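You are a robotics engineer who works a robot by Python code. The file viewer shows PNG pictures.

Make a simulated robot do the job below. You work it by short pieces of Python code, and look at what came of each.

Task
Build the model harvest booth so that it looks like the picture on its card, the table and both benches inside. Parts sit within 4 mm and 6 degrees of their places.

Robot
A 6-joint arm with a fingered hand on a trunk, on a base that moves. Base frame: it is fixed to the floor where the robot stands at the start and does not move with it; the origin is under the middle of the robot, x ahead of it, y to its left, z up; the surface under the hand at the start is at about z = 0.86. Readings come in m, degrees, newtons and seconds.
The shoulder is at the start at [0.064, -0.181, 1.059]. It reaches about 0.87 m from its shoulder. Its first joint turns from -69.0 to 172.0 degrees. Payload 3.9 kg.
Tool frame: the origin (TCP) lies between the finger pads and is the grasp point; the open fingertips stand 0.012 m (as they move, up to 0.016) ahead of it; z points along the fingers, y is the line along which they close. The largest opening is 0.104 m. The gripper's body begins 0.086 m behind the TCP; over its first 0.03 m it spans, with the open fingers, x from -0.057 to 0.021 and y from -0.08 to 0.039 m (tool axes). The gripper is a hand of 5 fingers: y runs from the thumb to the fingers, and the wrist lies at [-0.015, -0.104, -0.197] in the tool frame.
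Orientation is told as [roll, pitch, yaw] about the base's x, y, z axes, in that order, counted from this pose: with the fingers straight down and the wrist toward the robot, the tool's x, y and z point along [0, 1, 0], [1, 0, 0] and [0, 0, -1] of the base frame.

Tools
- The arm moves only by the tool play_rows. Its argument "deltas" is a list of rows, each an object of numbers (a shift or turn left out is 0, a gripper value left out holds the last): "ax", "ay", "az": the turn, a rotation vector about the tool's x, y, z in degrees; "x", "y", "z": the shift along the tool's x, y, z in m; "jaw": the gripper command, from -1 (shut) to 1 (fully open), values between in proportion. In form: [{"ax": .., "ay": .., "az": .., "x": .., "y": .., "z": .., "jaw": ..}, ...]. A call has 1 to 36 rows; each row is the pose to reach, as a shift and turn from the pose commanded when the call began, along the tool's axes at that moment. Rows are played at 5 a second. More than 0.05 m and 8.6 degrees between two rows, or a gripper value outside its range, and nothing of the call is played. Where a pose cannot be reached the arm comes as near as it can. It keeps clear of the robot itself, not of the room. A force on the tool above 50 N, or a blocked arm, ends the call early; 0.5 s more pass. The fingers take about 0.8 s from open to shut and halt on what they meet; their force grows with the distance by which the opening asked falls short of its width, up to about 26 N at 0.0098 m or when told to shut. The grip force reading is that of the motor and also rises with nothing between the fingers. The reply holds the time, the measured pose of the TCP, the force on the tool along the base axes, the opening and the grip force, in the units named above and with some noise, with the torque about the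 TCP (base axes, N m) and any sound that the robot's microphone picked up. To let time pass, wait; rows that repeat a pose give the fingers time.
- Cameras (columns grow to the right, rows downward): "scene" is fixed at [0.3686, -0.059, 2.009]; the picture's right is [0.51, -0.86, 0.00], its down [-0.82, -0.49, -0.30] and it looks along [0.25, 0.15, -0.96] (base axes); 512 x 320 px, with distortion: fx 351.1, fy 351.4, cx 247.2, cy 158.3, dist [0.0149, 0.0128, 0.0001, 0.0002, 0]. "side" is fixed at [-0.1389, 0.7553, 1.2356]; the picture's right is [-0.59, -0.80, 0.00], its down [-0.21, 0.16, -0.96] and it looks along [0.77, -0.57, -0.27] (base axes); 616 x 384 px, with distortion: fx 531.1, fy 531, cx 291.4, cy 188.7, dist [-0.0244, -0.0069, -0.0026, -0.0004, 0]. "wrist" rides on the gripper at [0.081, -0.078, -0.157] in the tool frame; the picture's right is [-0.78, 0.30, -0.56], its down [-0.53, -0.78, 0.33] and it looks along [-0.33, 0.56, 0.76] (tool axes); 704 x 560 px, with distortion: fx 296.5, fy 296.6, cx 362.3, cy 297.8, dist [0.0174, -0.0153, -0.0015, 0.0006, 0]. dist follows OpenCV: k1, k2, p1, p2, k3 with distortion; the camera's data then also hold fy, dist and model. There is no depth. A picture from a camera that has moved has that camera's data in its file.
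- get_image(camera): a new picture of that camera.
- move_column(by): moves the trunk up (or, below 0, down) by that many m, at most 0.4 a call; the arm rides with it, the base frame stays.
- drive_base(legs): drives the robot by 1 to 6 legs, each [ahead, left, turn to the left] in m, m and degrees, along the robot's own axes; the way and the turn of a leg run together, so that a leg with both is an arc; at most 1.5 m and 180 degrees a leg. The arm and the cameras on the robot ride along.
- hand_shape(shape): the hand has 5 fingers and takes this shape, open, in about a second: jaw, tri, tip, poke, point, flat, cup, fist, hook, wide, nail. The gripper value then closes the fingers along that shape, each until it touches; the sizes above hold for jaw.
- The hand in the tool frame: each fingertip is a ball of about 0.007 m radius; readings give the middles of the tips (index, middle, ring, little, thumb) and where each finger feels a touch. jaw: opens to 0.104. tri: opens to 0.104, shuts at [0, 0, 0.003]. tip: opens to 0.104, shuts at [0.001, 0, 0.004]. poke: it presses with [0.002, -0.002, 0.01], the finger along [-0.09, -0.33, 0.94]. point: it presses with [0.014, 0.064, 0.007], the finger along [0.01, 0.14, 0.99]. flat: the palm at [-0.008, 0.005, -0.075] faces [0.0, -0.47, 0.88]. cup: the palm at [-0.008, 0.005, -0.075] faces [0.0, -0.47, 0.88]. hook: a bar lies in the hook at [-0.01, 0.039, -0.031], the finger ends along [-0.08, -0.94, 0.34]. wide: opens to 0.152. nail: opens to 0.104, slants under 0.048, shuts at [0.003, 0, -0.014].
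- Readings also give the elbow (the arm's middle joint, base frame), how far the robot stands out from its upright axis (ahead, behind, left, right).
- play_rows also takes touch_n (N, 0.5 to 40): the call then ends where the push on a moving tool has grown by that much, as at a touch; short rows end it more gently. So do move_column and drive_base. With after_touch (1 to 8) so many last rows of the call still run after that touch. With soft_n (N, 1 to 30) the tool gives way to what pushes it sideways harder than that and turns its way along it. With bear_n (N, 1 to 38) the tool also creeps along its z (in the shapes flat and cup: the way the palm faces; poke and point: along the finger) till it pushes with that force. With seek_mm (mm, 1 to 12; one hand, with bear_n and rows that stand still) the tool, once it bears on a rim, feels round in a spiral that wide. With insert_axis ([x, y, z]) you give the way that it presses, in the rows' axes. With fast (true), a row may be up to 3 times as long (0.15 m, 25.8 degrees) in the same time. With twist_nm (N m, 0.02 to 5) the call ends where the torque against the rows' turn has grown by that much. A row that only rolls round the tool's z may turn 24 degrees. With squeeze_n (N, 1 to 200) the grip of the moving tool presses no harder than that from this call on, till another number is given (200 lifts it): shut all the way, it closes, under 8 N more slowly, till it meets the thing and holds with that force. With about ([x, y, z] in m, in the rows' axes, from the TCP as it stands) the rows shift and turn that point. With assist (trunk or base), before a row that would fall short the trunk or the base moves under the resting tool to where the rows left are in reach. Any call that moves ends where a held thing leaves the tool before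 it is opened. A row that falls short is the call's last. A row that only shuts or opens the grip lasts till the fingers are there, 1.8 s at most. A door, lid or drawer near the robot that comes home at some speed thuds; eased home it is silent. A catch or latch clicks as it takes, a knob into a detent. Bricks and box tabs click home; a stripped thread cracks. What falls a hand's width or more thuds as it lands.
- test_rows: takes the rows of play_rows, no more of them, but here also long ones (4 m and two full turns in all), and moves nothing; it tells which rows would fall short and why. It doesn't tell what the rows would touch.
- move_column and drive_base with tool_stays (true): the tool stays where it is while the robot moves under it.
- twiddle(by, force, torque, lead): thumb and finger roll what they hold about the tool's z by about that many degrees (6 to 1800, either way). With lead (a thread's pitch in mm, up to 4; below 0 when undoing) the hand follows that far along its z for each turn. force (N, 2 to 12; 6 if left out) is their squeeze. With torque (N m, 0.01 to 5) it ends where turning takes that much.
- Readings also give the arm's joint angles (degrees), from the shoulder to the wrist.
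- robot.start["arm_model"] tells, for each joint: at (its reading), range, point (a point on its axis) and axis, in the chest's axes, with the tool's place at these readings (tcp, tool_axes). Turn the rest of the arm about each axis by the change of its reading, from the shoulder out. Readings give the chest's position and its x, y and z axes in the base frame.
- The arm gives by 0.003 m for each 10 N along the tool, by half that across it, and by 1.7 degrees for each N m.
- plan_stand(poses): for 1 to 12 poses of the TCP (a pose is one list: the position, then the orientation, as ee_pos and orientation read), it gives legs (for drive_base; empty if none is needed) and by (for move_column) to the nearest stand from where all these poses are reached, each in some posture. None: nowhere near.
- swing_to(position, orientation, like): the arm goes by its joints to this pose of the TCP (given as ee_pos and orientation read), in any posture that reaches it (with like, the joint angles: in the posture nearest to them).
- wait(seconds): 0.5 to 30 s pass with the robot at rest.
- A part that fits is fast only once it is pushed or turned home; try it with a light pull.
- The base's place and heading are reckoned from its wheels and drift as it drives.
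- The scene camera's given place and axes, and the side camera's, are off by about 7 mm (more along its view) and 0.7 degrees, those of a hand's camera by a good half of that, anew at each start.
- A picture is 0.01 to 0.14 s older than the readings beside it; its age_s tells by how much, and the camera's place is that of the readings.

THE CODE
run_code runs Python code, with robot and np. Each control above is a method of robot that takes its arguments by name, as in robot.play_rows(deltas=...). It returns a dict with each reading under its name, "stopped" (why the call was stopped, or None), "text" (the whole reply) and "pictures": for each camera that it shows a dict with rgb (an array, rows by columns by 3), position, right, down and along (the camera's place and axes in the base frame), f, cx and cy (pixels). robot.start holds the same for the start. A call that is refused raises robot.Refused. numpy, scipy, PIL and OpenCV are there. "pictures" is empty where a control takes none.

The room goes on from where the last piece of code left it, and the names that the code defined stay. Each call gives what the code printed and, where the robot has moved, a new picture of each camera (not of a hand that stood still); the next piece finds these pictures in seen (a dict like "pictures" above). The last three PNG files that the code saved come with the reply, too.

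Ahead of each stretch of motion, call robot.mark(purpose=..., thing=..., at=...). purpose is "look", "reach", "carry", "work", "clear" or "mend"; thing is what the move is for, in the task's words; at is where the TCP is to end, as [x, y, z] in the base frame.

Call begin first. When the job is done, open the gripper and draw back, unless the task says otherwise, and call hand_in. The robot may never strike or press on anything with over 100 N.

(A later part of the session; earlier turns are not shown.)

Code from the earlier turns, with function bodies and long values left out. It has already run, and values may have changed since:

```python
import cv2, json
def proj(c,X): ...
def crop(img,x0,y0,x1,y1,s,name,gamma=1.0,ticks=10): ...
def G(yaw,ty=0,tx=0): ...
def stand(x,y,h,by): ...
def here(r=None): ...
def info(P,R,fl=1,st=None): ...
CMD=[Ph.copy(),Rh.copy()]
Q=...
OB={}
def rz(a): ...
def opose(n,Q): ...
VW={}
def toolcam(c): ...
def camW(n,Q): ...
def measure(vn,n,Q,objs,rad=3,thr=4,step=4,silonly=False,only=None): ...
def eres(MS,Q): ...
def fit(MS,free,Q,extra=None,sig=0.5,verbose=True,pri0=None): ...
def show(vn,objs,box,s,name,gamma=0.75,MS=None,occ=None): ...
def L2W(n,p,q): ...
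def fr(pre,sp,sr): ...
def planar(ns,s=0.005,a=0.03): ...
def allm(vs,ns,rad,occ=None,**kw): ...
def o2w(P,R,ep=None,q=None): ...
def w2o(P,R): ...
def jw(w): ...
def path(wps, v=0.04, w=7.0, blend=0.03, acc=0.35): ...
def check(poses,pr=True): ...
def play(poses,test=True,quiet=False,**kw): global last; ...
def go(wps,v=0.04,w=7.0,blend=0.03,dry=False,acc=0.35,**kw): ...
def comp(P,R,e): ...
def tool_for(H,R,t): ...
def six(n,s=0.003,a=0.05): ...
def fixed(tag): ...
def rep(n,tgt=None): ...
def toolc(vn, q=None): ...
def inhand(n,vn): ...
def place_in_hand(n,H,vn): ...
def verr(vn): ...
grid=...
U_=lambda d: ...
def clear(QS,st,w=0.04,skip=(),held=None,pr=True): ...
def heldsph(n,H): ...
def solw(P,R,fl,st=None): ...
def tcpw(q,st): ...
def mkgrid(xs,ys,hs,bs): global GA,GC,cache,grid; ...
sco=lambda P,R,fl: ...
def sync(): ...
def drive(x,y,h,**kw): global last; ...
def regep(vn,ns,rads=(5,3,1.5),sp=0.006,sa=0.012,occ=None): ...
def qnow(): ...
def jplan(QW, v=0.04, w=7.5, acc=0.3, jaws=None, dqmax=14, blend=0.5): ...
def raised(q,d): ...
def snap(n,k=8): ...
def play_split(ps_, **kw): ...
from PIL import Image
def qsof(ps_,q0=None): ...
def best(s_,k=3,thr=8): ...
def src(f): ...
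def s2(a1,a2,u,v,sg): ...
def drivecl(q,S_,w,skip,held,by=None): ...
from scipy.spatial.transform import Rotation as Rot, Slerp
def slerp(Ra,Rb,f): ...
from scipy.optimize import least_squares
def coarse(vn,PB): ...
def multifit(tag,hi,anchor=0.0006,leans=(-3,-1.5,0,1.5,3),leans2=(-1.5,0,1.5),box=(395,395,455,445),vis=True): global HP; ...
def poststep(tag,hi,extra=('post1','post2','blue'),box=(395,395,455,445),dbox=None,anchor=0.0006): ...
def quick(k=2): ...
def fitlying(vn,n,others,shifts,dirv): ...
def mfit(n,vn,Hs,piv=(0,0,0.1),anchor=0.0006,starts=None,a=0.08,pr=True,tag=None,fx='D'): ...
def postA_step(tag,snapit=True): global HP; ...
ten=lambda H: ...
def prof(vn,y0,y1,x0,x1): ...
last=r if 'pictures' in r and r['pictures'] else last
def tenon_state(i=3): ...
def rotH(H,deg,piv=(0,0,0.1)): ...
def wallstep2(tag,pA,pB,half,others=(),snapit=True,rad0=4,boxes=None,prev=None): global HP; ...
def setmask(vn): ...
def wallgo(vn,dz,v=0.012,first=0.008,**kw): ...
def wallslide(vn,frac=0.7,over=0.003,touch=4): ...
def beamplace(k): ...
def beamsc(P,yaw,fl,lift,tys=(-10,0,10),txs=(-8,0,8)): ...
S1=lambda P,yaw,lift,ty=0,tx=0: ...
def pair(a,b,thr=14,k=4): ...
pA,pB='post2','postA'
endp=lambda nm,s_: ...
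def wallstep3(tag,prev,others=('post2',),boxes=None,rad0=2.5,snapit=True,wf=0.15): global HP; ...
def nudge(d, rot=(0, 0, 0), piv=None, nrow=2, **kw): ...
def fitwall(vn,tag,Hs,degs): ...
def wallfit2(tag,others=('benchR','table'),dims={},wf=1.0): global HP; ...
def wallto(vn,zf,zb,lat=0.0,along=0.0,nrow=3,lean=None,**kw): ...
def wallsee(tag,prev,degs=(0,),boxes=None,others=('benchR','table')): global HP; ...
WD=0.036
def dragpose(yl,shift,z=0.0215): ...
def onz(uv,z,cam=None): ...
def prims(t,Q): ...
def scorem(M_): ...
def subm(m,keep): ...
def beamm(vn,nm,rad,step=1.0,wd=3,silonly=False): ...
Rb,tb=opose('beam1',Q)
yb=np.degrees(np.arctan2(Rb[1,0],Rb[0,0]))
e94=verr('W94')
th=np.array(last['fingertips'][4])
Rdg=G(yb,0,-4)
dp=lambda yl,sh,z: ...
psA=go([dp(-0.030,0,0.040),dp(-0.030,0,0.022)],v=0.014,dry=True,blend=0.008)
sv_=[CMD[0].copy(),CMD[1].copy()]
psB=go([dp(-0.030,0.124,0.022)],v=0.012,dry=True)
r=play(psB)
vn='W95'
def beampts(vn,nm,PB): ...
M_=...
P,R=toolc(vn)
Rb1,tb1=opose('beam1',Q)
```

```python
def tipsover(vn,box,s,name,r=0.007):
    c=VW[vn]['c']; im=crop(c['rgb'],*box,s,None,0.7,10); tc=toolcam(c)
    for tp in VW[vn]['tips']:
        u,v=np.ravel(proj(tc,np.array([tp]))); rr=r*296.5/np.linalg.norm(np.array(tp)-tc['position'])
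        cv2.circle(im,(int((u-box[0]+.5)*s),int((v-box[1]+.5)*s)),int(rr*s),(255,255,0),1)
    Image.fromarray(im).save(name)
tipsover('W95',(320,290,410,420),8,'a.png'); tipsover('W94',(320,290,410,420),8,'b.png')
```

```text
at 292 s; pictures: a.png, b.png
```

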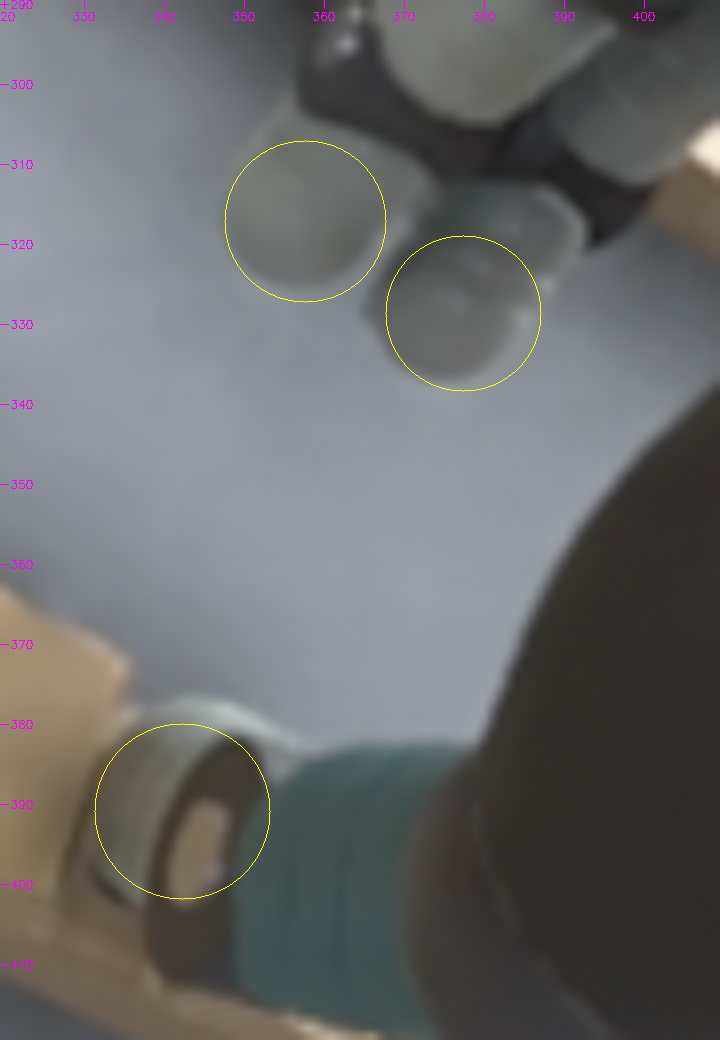

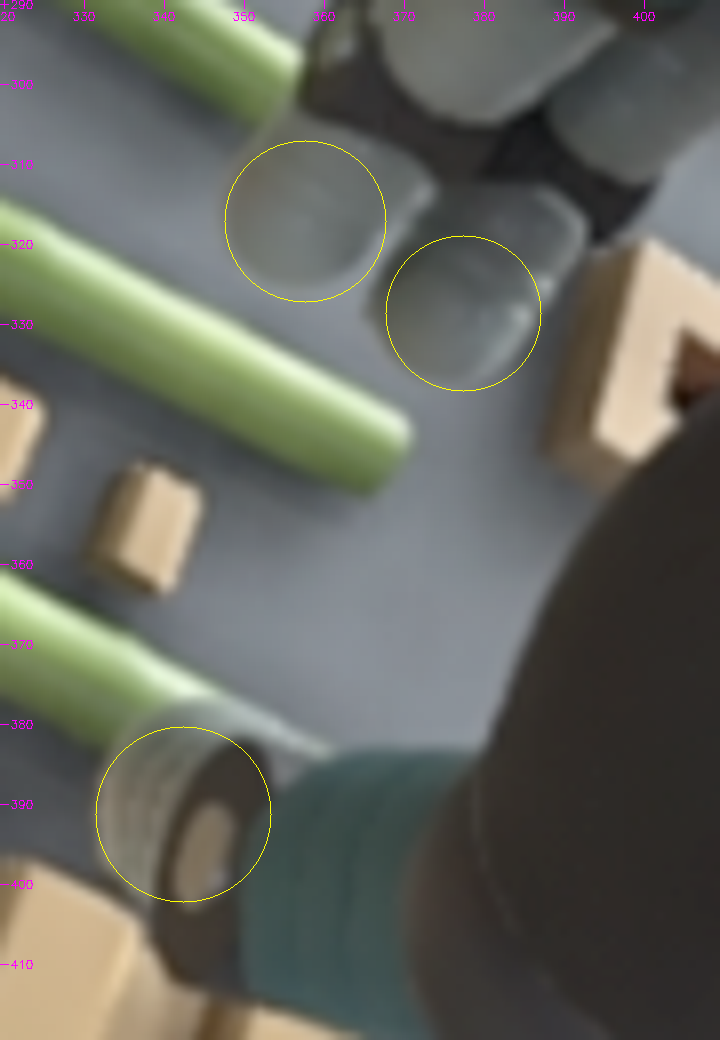

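```python
e95=verr('W95'); pc,Rc=o2w(*CMD); Rb1,tb1=opose('beam1',Q); yb=np.degrees(np.arctan2(Rb1[1,0],Rb1[0,0])); u_=Rb1[:,1]
tb1n=tb1-u_*0.021
def beamgrasp(Rb,tb,yl=-0.015,z=0.0093,ty=-3):
    R_=G(np.degrees(np.arctan2(Rb[1,0],Rb[0,0])),ty); return tb+Rb@np.array([0,yl,z])-R_@np.array([0,0,0.0036]),R_
Pg,Rg=comp(*beamgrasp(Rb1,tb1n),e95)
psA=go([(pc-u_*0.022,Rc)],v=0.009,dry=True)
robot.mark(purpose='work',thing='first beam',at=[float(x) for x in psA[-1][0]])
r=play(psA,quiet=True); print(r['ee_pos'],r['ft_force'],r.get('touch'))
pc,Rc=o2w(*CMD)
ps_=go([(pc+u_*0.001+U_(0.014),Rc),(Pg+U_(0.029),Rg)],v=0.014,w=3,blend=0.006,dry=True)
Q['beam1.x'],Q['beam1.y']=float(tb1n[0]),float(tb1n[1])
clear(qsof(ps_)[2:],here(),WD)
robot.mark(purpose='reach',thing='first beam',at=[float(x) for x in w2o(Pg,Rg)[0]])
r=play(ps_)
vn='W96'; snap(vn); fixed('96'); setmask(vn)
for i in range(6): Q['W96:%d'%i]=Q['W95:%d'%i]*0.7
for rad in (5,3,2,1.5):
    M_=allm([vn],['pole2','pole3','pole4','pole5','combA','rackYN'],rad,step=2,silonly=rad>2)+beamm(vn,'beam2',rad); fit(M_,fr(vn+':',0.003,0.006),Q,verbose=False)
for rad in (5,3,2,1.5):
    M_=beamm(vn,'beam1',rad)+allm(['D96'],['beam1'],1.2,step=2,silonly=True); fit(M_,planar(['beam1'],0.003,0.02),Q,verbose=False)
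print(np.round([Q['%s:%d'%(vn,i)] for i in range(6)],4)); rep('beam1')
show(vn,['beam1','beam2','pole3','pole2'],(0,180,520,540),3,'a.png')
```

```text
rows 5 margin 34 slack 0.212 elbow z 1.059 max dq 2 err 0.0000 end q [-15.  42.   0. 108.   5. -67.  64.]
[0.5673, 0.1336, 0.8962] [-0.5, -0.7, -0.2] [None, None, None, None, [-0.0052, -0.0289, 0.0084]]
rows 7 margin 28 slack 0.219 elbow z 1.036 max dq 4 err 0.0000 end q [ -6.  30.   0. 111.   0. -82.  51.]
  clear {'thumb': (0.01, 'beam1', 0), 'fing': (0.015, 'beam1', 4), 'ring': (0.038, 'beam1', 3)}
{'stopped': None, 'clock': 295.2, 'ee_pos': [0.5366, 0.1781, 0.9106], 'orientation': [-3.2, 0.1, 4.4], 'ft_force': [0.4, 0.4, 0.1], 'torque': [-0.02, -0.01, 0.05], 'gripper_width': 0.0343, 'grasp_force': 0.1}
fingertips: [[0.0079, 0.0244, 0.0042], [-0.0096, 0.0254, 0.0042], [-0.0248, -0.0071, -0.0563], [-0.0362, -0.008, -0.0625], [0.0, -0.0262, 0.0036]]
joints allow a turn about the tool's z of: [70.0, -140.0]
[ 0.0014 -0.0007 -0.0008  0.0013 -0.0069  0.0002]
beam1 [0.5308 0.2055 0.8678] [0.   0.   5.79]
at 295 s; pictures: scene, wrist, side, a.png
```

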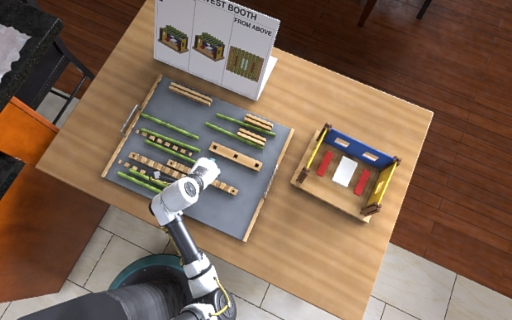

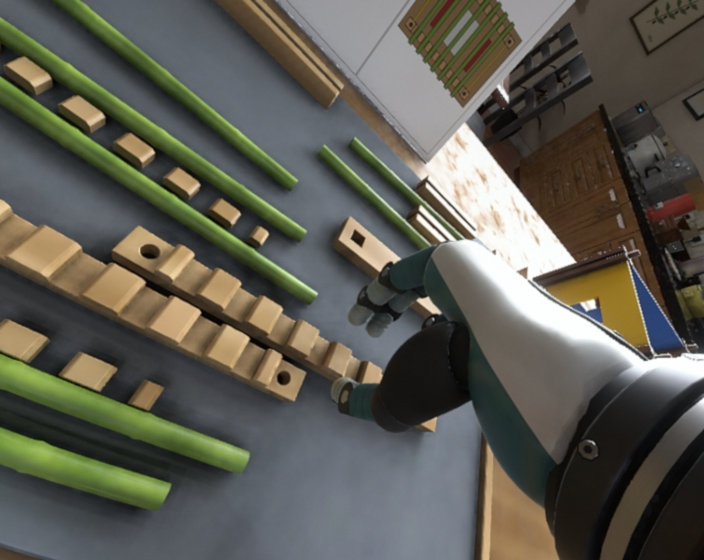

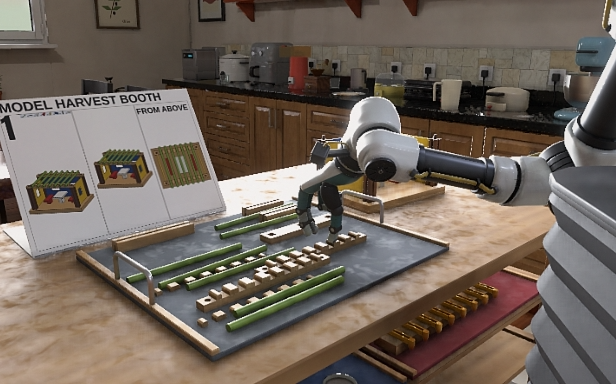

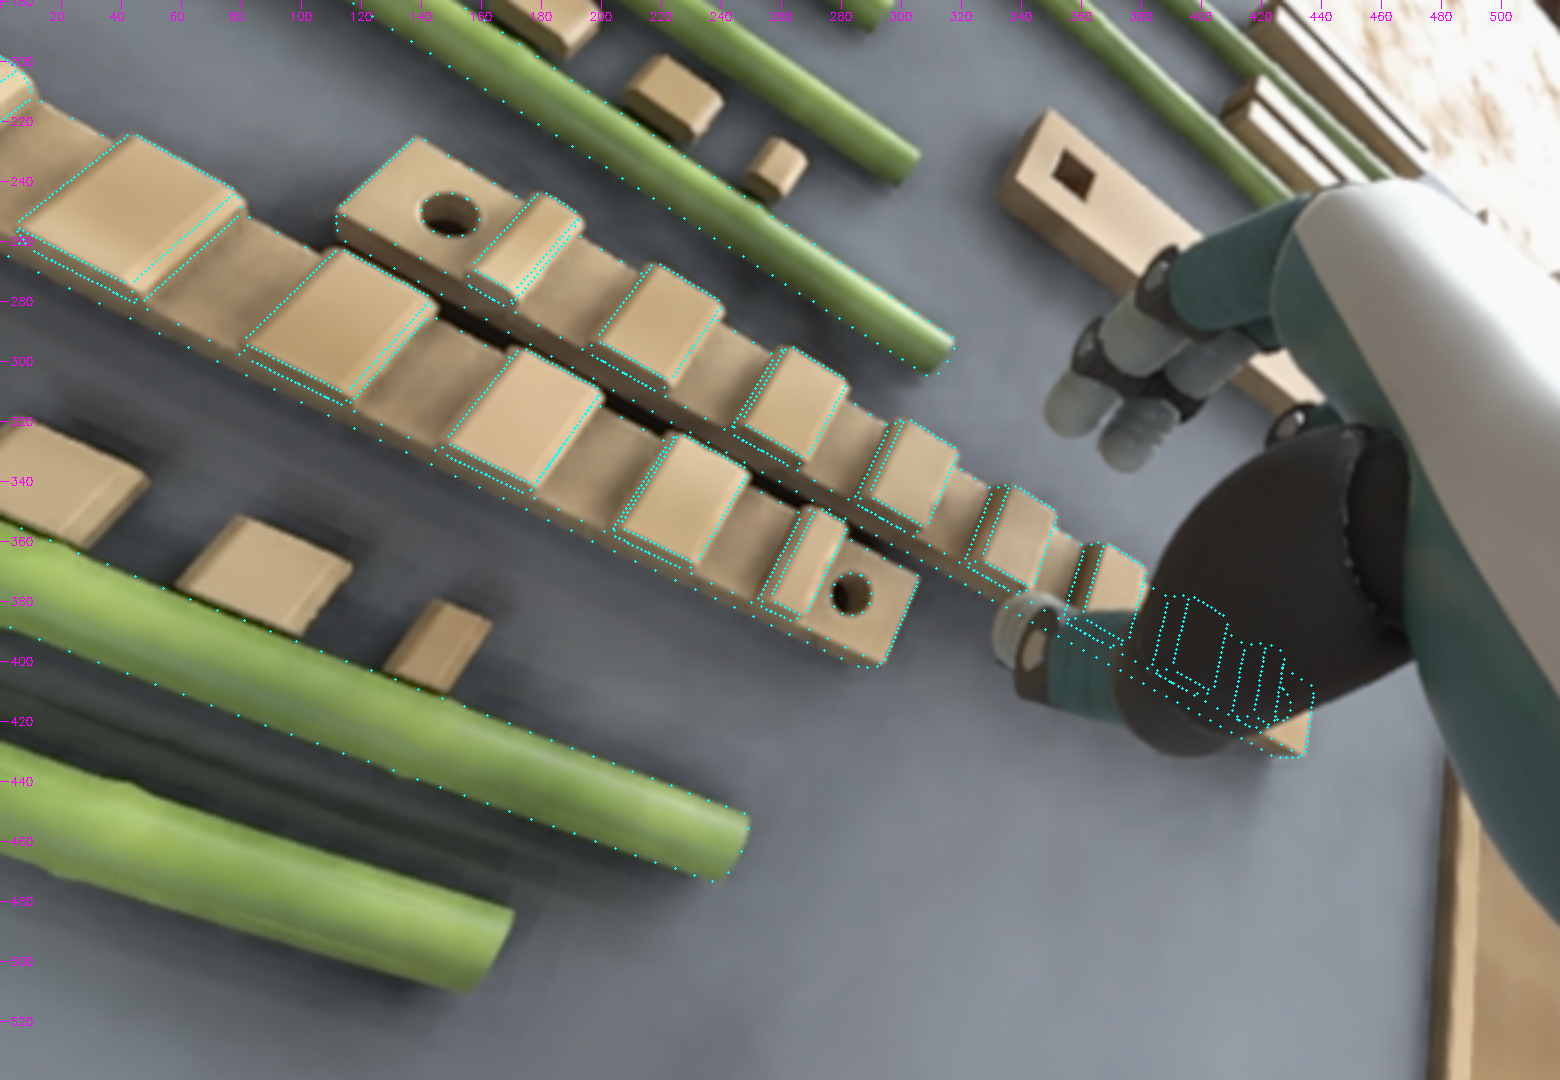

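```python
n='beam1'; e96=verr('W96'); print(e96[0]*1000,np.degrees(Rot.from_matrix(e96[1]).as_rotvec()))
Pg,Rg=comp(*beamgrasp(*opose(n,Q),z=0.0096),e96); print(Pg-o2w(*CMD)[0])
ps_=go([(Pg+U_(0.018),Rg,jw(0.034)),(Pg,Rg,jw(0.032))],v=0.006,w=2,blend=0.005,dry=True)
clear(qsof(ps_),here(),0.034,skip=(n,))
r=play(ps_,touch_n=3)
if not r['stopped']:
    r=play([(CMD[0],CMD[1],jw(0.022)),(CMD[0],CMD[1],-1),(CMD[0],CMD[1],-1)],squeeze_n=8)
vn='W97'; snap(vn); fixed('97'); setmask(vn)
for i in range(6): Q['W97:%d'%i]=Q['W96:%d'%i]
for rad in (3,2,1.5):
    M_=allm([vn],['pole2','pole3','pole4','pole5','combA','rackYN'],rad,step=2,silonly=rad>2)+beamm(vn,'beam2',rad); fit(M_,fr(vn+':',0.003,0.006),Q,verbose=False)
for rad in (4,2,1.5):
    M_=beamm(vn,'beam1',rad); fit(M_,planar(['beam1'],0.003,0.02),Q,verbose=False)
rep(n); HP=inhand(n,vn); print(HP)
show(vn,['beam1','beam2'],(60,180,520,480),3,'a.png')
```

```text
[ 3.2622 -0.2382 -0.6288] [ 0.1737 -0.4768 -0.1359]
[-0.0007 -0.0001 -0.0285]
rows 7 margin 25 slack 0.212 elbow z 1.030 max dq 1 err 0.0000 end q [ -6.  28.   0. 107.  -2. -77.  51.]
  clear {'thumb': (0.006, 'tray', 6), 'fing': (0.005, 'tray', 6), 'ring': (0.031, 'tray', 6)}
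{'stopped': None, 'clock': 297.0, 'ee_pos': [0.5357, 0.1782, 0.8825], 'orientation': [-3.1, 0.6, 5.0], 'ft_force': [-1.1, -0.6, 0.1], 'torque': [-0.02, 0.0, 0.03], 'gripper_width': 0.0313, 'grasp_force': 0.1}
fingertips: [[0.0075, 0.0239, 0.0038], [-0.0089, 0.0223, 0.0044], [-0.0248, -0.0071, -0.0563], [-0.0362, -0.008, -0.0625], [0.0003, -0.0242, 0.0032]]
joints allow a turn about the tool's z of: [80.0, -140.0]
{'stopped': None, 'clock': 299.0, 'ee_pos': [0.5356, 0.1781, 0.8827], 'orientation': [-3.1, 0.6, 5.0], 'ft_force': [0.0, 0.3, 0.5], 'torque': [0.01, -0.01, 0.01], 'gripper_width': 0.0164, 'grasp_force': 8.3}
mean force: [0.0, -0.16, -0.02]
fingertips: [[0.0077, 0.0159, 0.0038], [-0.0078, 0.0144, 0.0039], [-0.0253, -0.0074, -0.0585], [-0.0357, -0.0083, -0.0651], [0.0007, -0.015, 0.0032]]
touch: [[0.0079, 0.0109, 0.0038], [-0.0072, 0.0109, 0.0038], -, -, [0.0001, -0.0102, 0.0037]]
joints allow a turn about the tool's z of: [80.0, -140.0]
beam1 [0.531  0.2058 0.8678] [0.   0.   5.35]
(array([[-0.0124,  0.9985, -0.0531],
       [ 0.9999,  0.0122, -0.0045],
       [-0.0039, -0.0531, -0.9986]]), array([0.0153, 0.0009, 0.0124]))
at 299 s; pictures: scene, wrist, side, a.png
```

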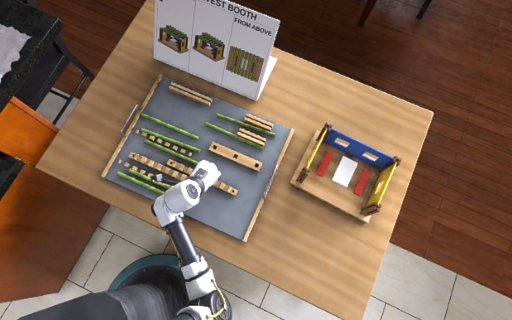

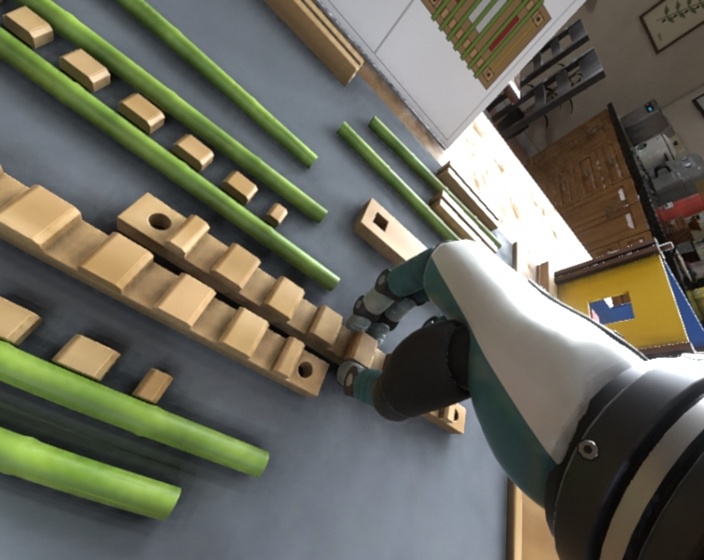

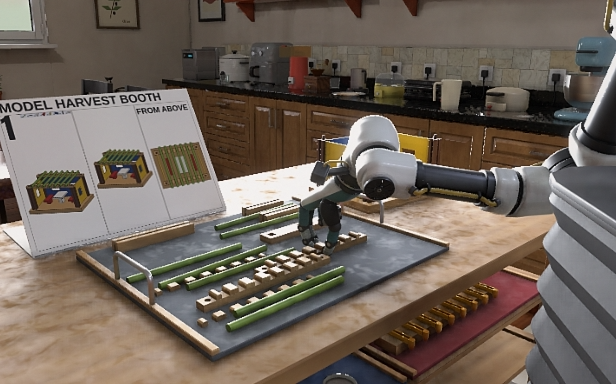

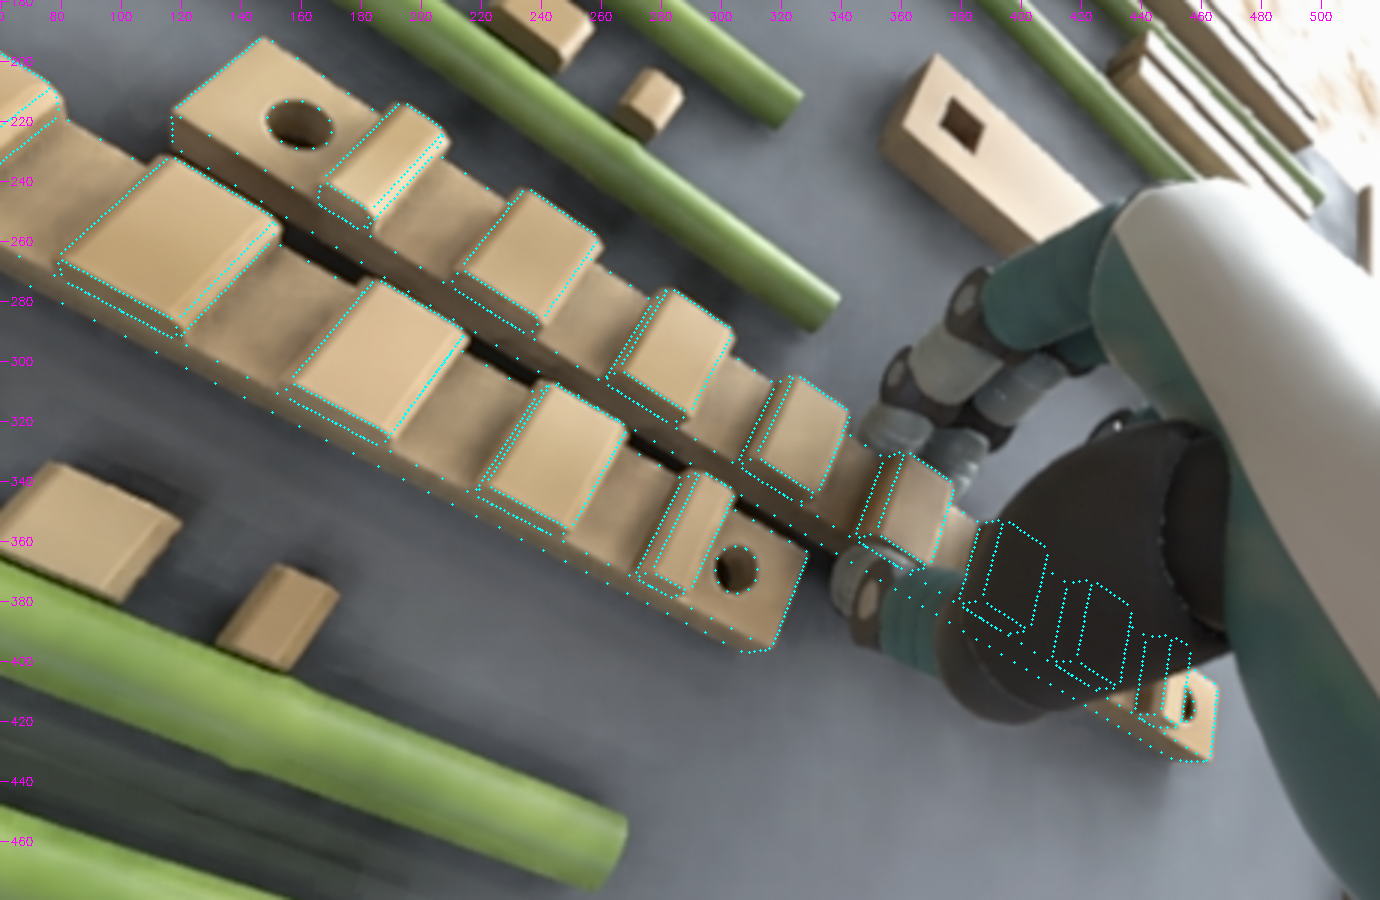

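```python
HS=heldsph(n,HP); Rpl=rz(Q['plate.a'])
Ph,Rh=tool_for(HP,Rpl,beamplace(1)+U_(0.04))
mkgrid([0,0.015],np.arange(-0.06,0.141,0.02),np.arange(35,53,2.5),[0.25])
s_=np.min([sco(Ph,Rh,1),sco(Ph-U_(0.04),Rh,1)],axis=0)
for ymin in (-0.06,0.0,0.04,0.08): print(ymin,best(np.where(grid[:,1]>=ymin-1e-6,s_,-99),2))
S_=(0.034,0.04,45.0); st_=stand(*S_,0.25)
for d_ in (0,-0.04): print(info(*w2o(Ph+U_(d_),Rh),1,st_))
qB=solw(Ph,Rh,1,st_); print('now at',tcpw(qB,here())[0])
pc,Rc=o2w(*CMD); ps1=path([(*w2o(pc+U_(0.03),Rc),None)],v=0.008)[:-1]; qs1=qsof(ps1)
q2=raised(qnow(),np.array([0.04,-0.02,0.17]))
QS,ps2=jplan([qs1[-1],q2,qB],v=0.035,w=6)
clear(QS,here(),0.02,skip=(n,),held=HS); check(ps1+ps2); print(np.array([o2w(p[0],p[1])[0] for p in ps1+ps2])[::2].round(3)); print(np.array([Rot.from_matrix(o2w(p[0],p[1])[1]@Rc.T).as_rotvec(degrees=True) for p in ps2])[::3].round(1))
cl=drivecl(qB,S_,0.02,(n,),HS)
```

```text
-0.06 ([([0.045, -0.06, 42.5, 0.25], 33.5), ([0.043, -0.04, 42.5, 0.25], 32.4)], 93)
0.0 ([([0.039, 0.0, 42.5, 0.25], 29.0), ([0.037, 0.02, 42.5, 0.25], 26.6)], 53)
0.04 ([([0.035, 0.04, 42.5, 0.25], 23.7), ([0.033, 0.06, 42.5, 0.25], 20.3)], 29)
0.08 ([([0.032, 0.08, 45.0, 0.25], 16.6), ([0.032, 0.08, 42.5, 0.25], 16.3)], 11)
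q [ 20.  66.   0.  62.  46. -63.  19.] m 51 slack 0.062 elbow [ 0.43 -0.25  1.21]
q [ 20.  62.   0.  58.  43. -59.  18.] m 55 slack 0.054 elbow [ 0.43 -0.24  1.19]
now at [ 0.7802 -0.025   1.0466]
  clear {'thumb': (0.032, 'beam2', 0), 'fing': (0.036, 'pole3', 0), 'held': (0.022, 'beam2', 0)}
rows 20 margin 26 slack 0.062 elbow z 1.030 max dq 7 err 0.0000 end q [ 20.  66.   0.  62.  46. -63.  19.]
[[ 0.529  0.191  0.884]
 [ 0.529  0.191  0.897]
 [ 0.529  0.191  0.909]
 [ 0.543  0.186  0.934]
 [ 0.565  0.178  0.992]
 [ 0.609  0.156  1.031]
 [ 0.663  0.121  1.045]
 [ 0.712  0.078  1.048]
 [ 0.753  0.027  1.049]
 [ 0.776 -0.016  1.047]]
[[ 0.3 -0.1 -0.1]
 [ 1.4 -0.5 -0.1]
 [-1.8  1.   0.7]
 [-2.   1.6  0.5]
 [-0.4  0.7 -0.4]]
  drive {'thumb': (0.044, 'yelN', np.float64(0.18)), 'fing': (0.037, 'post1', np.float64(0.36)), 'held': (0.027, 'post1', np.float64(0.91))}
at 299 s; pictures: none, as the robot has not moved
```

```python
S_=(0.034,0.04,43.5); st_=stand(*S_,0.25); qB=solw(Ph,Rh,1,st_)
QS,ps2=jplan([qs1[-1],q2,qB],v=0.035,w=6); cl=drivecl(qB,S_,0.02,(n,),HS); clear(QS[2:],here(),0.02,skip=(n,),held=HS)
robot.mark(purpose='carry',thing='back beam',at=[float(x) for x in w2o(Ph-U_(0.04),Rh)[0]])
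r=play_split(ps1+ps2)
assert not r['stopped']
r=drive(*S_); sync()
vn='W98'; snap(vn); fixed('98'); setmask(vn); place_in_hand(n,HP,vn)
show(vn,[n,'post1','post2','postA','postB','blue','yelN','yelF','plate'],(60,160,560,560),3,'a.png')
show('D98',[n,'post1','post2','postA','postB'],(295,90,450,210),8,'b.png')
```

```text
drive {'thumb': (0.044, 'yelN', np.float64(0.27)), 'fing': (0.034, 'post1', np.float64(0.45)), 'held': (0.027, 'post1', np.float64(0.91))}
  clear {'held': (0.033, 'yelN', 11)}
{'stopped': None, 'clock': 303.9, 'ee_pos': [0.7876, -0.0203, 1.0467], 'orientation': [-3.2, 0.6, 5.4], 'ft_force': [-0.2, -0.6, -0.7], 'torque': [-0.01, 0.03, -0.03], 'gripper_width': 0.0172, 'grasp_force': 8.0}
fingertips: [[0.0093, 0.0164, 0.0035], [-0.0097, 0.0152, 0.0038], [-0.0249, -0.0039, -0.0662], [-0.0365, -0.0064, -0.071], [0.0007, -0.015, 0.0032]]
touch: [[0.01, 0.0108, 0.0036], [-0.0088, 0.0097, 0.0044], -, -, [0.0, -0.0095, 0.0027]]
joints allow a turn about the tool's z of: [70.0, -30.0]
drive None [0.032, 0.0417, 43.6] [0.8497, -0.2116, 1.0469] [-2.8, 0.8, 1.7]
at 306 s; pictures: scene, wrist, side, a.png, b.png
```

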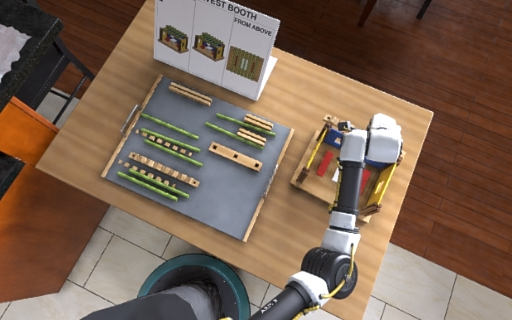

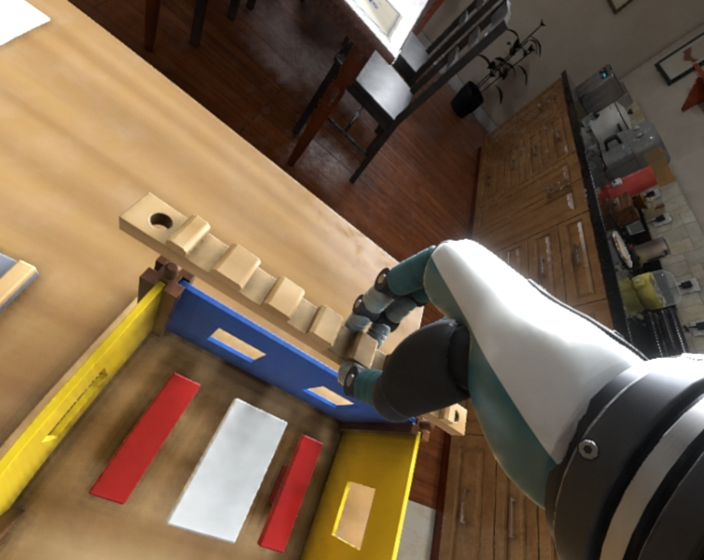

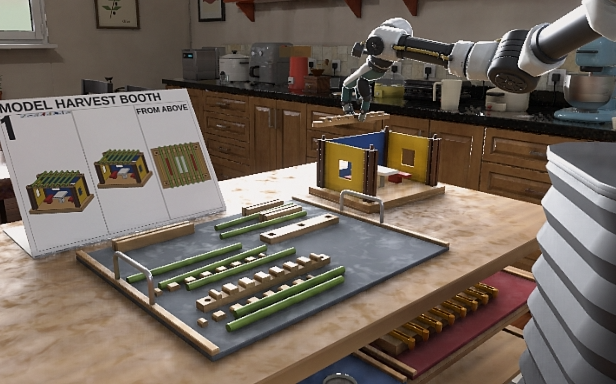

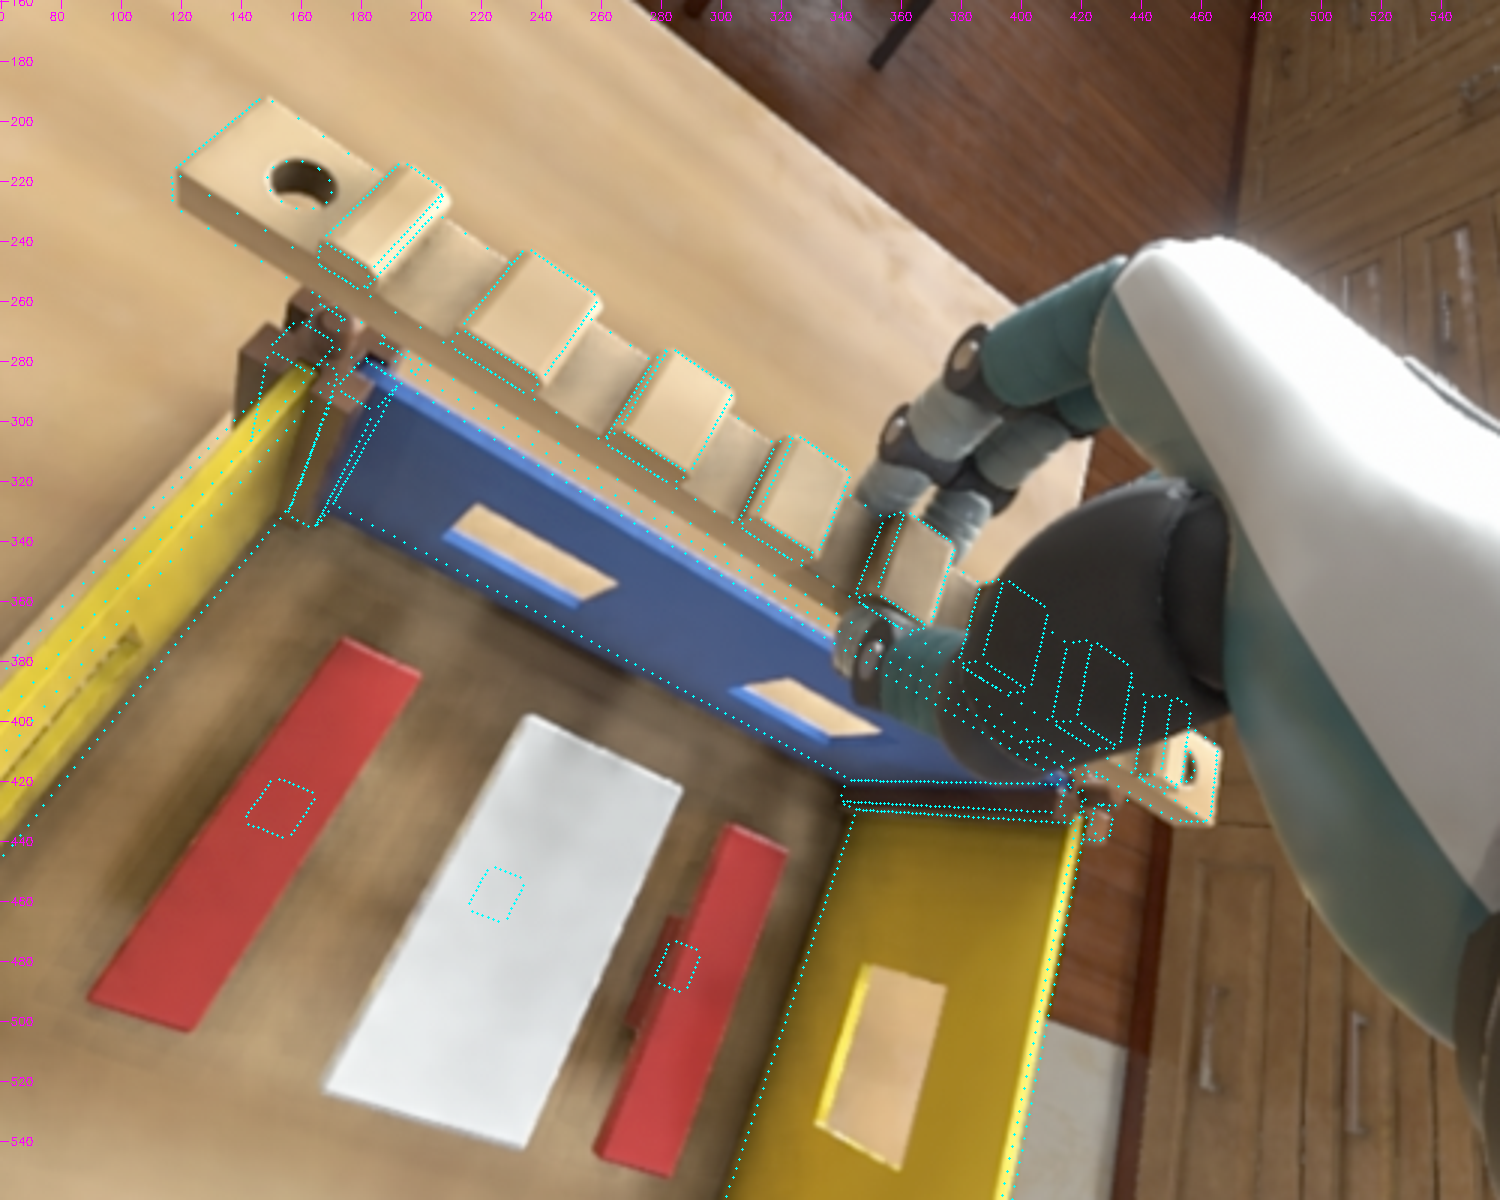

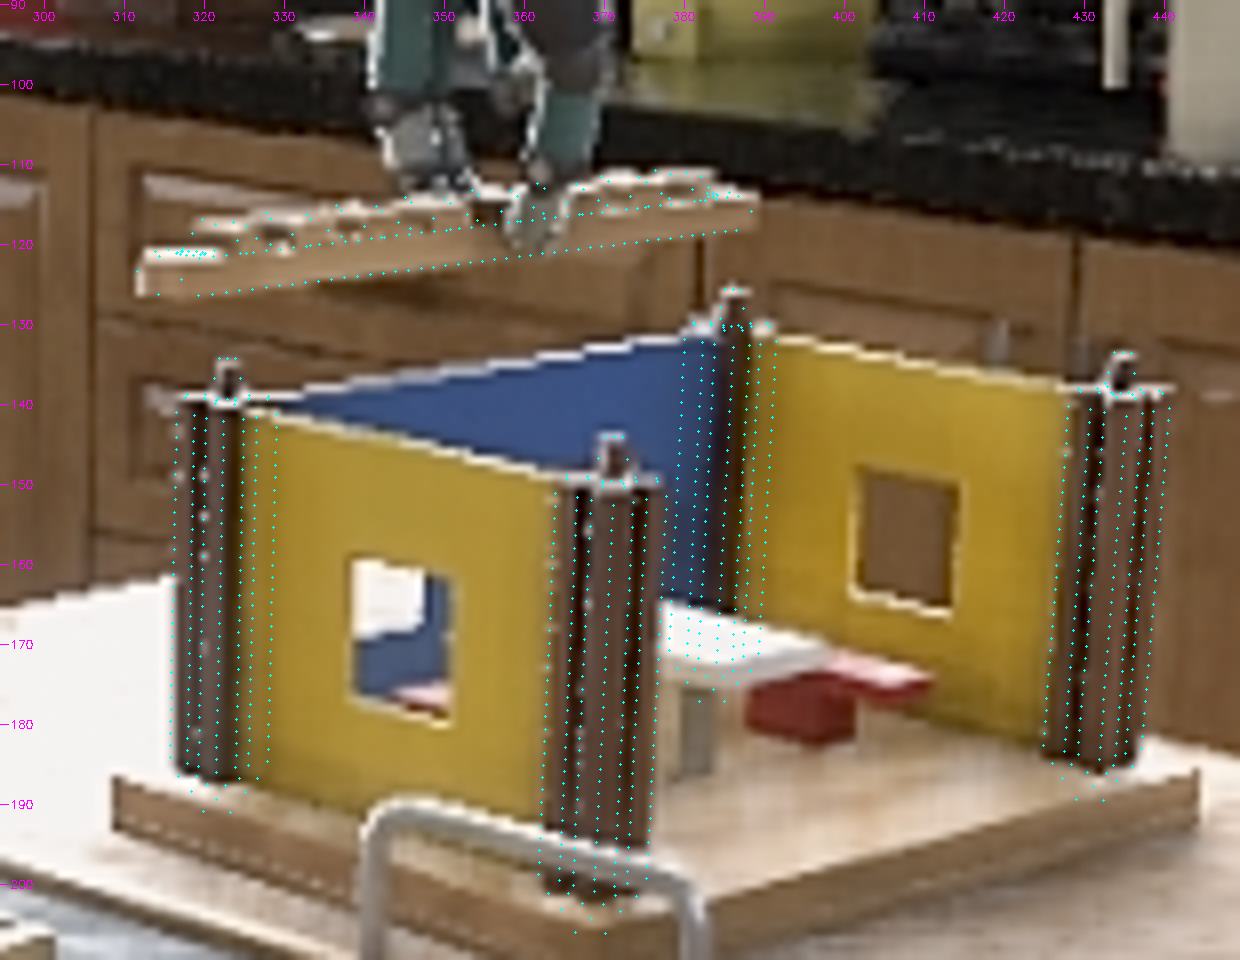

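```python
tc=lambda nm,sx,sy:(lambda q:L2W(nm,(sx*q[OB[nm]['t'][0]+'L'],sy*q[OB[nm]['t'][0]+'W'],q[OB[nm]['t'][0]+'H']),q))
cam=camW(vn,Q); PB=[]
for nm,uvs in (('table',[(235.5,398),(287,423),(168,523),(234.5,542)]),('benchL',[(174.5,372),(200,384),(89,492),(123.5,503.5)])):
    for uv in uvs:
        f_=min([tc(nm,a,b) for a in(1,-1) for b in(1,-1)],key=lambda f:np.linalg.norm(np.ravel(proj(cam,np.array([f(Q)])))-uv)); PB.append((nm,f_,uv))
coarse(vn,PB); place_in_hand(n,HP,vn)
M_=regep(vn,['table','benchL','benchR','post1','post2','blue','yelN','yelF'],rads=(3,2,1.5)); place_in_hand(n,HP,vn)
STAT=['table','benchL','benchR','blue','yelN','yelF']
def holeerr(pr=True):
    Rp_=rz(Q['plate.a']); out=[]
    for s_,p_ in ((1,pA),(-1,pB)):
        out.append(Rp_.T@(L2W(n,(0,s_*Q['pb'],0),Q)-L2W(p_,(0,0,2*Q['sL']+Q['pinL']),Q))*1000)
    if pr: print('hole-pin  near',out[0].round(2),' far',out[1].round(2))
    return out
def beamfit(tag,rads=(2.5,1.5,1.2),wf=0.7,sl=0.0002,al=0.005):
    global HP
    vn='W'+tag
    for rad in rads:
        M_=beamm(vn,n,rad)+allm([vn],[pA,pB],min(rad,1.5),step=1.2)
        S1_=allm([vn],STAT,min(rad,1.5),step=2)
        for m in S1_: m['w']=m['w']*0.35
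        F_=[measure('D'+tag,n,Q,list(OB),min(rad,1.5),step=1,silonly=True)]
        F_=[subm(m,m['S'][:,0]==0) for m in F_ if m]
        for m in F_: m['w']=m['w']*wf
        M_+=S1_+F_
        sd=fit(M_,{**fr(vn+':',0.003,0.004),**six(n,0.004,0.05),**six(pA,sl,al),**six(pB,sl,al)},Q,verbose=False)
    print(vn,'reg',np.round([Q['%s:%d'%(vn,i)] for i in range(6)],4),'  '.join('%s/%s:%d/%.2f'%(m['v'][0],m['o'],len(m['w']),np.median(np.abs(e_))) for m,e_ in zip(M_,eres(M_,Q))))
    for o_ in (n,pA,pB): rep(o_)
    HP=inhand(n,vn); print('in hand',np.round(Rot.from_matrix(HP[0]@HB0[0].T).as_rotvec(degrees=True),2),(HP[1]*1000).round(1)); return holeerr()
pA,pB='post1','post2'; HB0=HP
beamfit('98')
show(vn,[n,pA,pB,'blue','yelN','yelF'],(110,185,230,345),7,'a.png'); show(vn,[n,pA,pB,'blue','yelN','yelF'],(395,390,475,455),14,'b.png'); show('D98',[n,pA,pB],(305,100,400,150),13,'c.png')
```

```text
[-0.0032  0.0157  0.0191] [0.0003 0.0142 0.0142] [ 1.   0.1  0.3 -0.7 -1.3 -0.1 -0.3  0.3 -1.8  1.  -0.   1.8  0.1 -0.9  1.7 -1.   0.3 -0.2 -0.2]
W98 epoch 8 [0.0011 0.013  0.0134] reg [ 0.     -0.     -0.0008  0.0031  0.0002  0.    ] 789 0.23
W98 reg [ 0.     -0.0001 -0.0008  0.0036  0.0007  0.0011] W/beam1:235/0.23  W/post1:212/0.22  W/post2:204/0.18  W/table:164/0.23  W/benchL:175/0.23  W/benchR:185/0.32  W/blue:128/0.14  W/yelN:138/0.19  W/yelF:115/0.16  D/beam1:70/0.19
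beam1 [ 0.8549 -0.1796  1.0322] [-0.07  1.61  1.45]
post1 [ 0.8475 -0.0759  0.8795] [0.37 0.41 1.78]
post2 [ 0.8547 -0.3062  0.8795] [-0.13  0.12  1.8 ]
in hand [ 0.94 -0.44  0.42] [15.   0.9 12.6]
hole-pin  near [ 3.82 11.99 21.3 ]  far [ 3.2  11.24 21.52]
at 306 s; pictures: a.png, b.png, c.png
```

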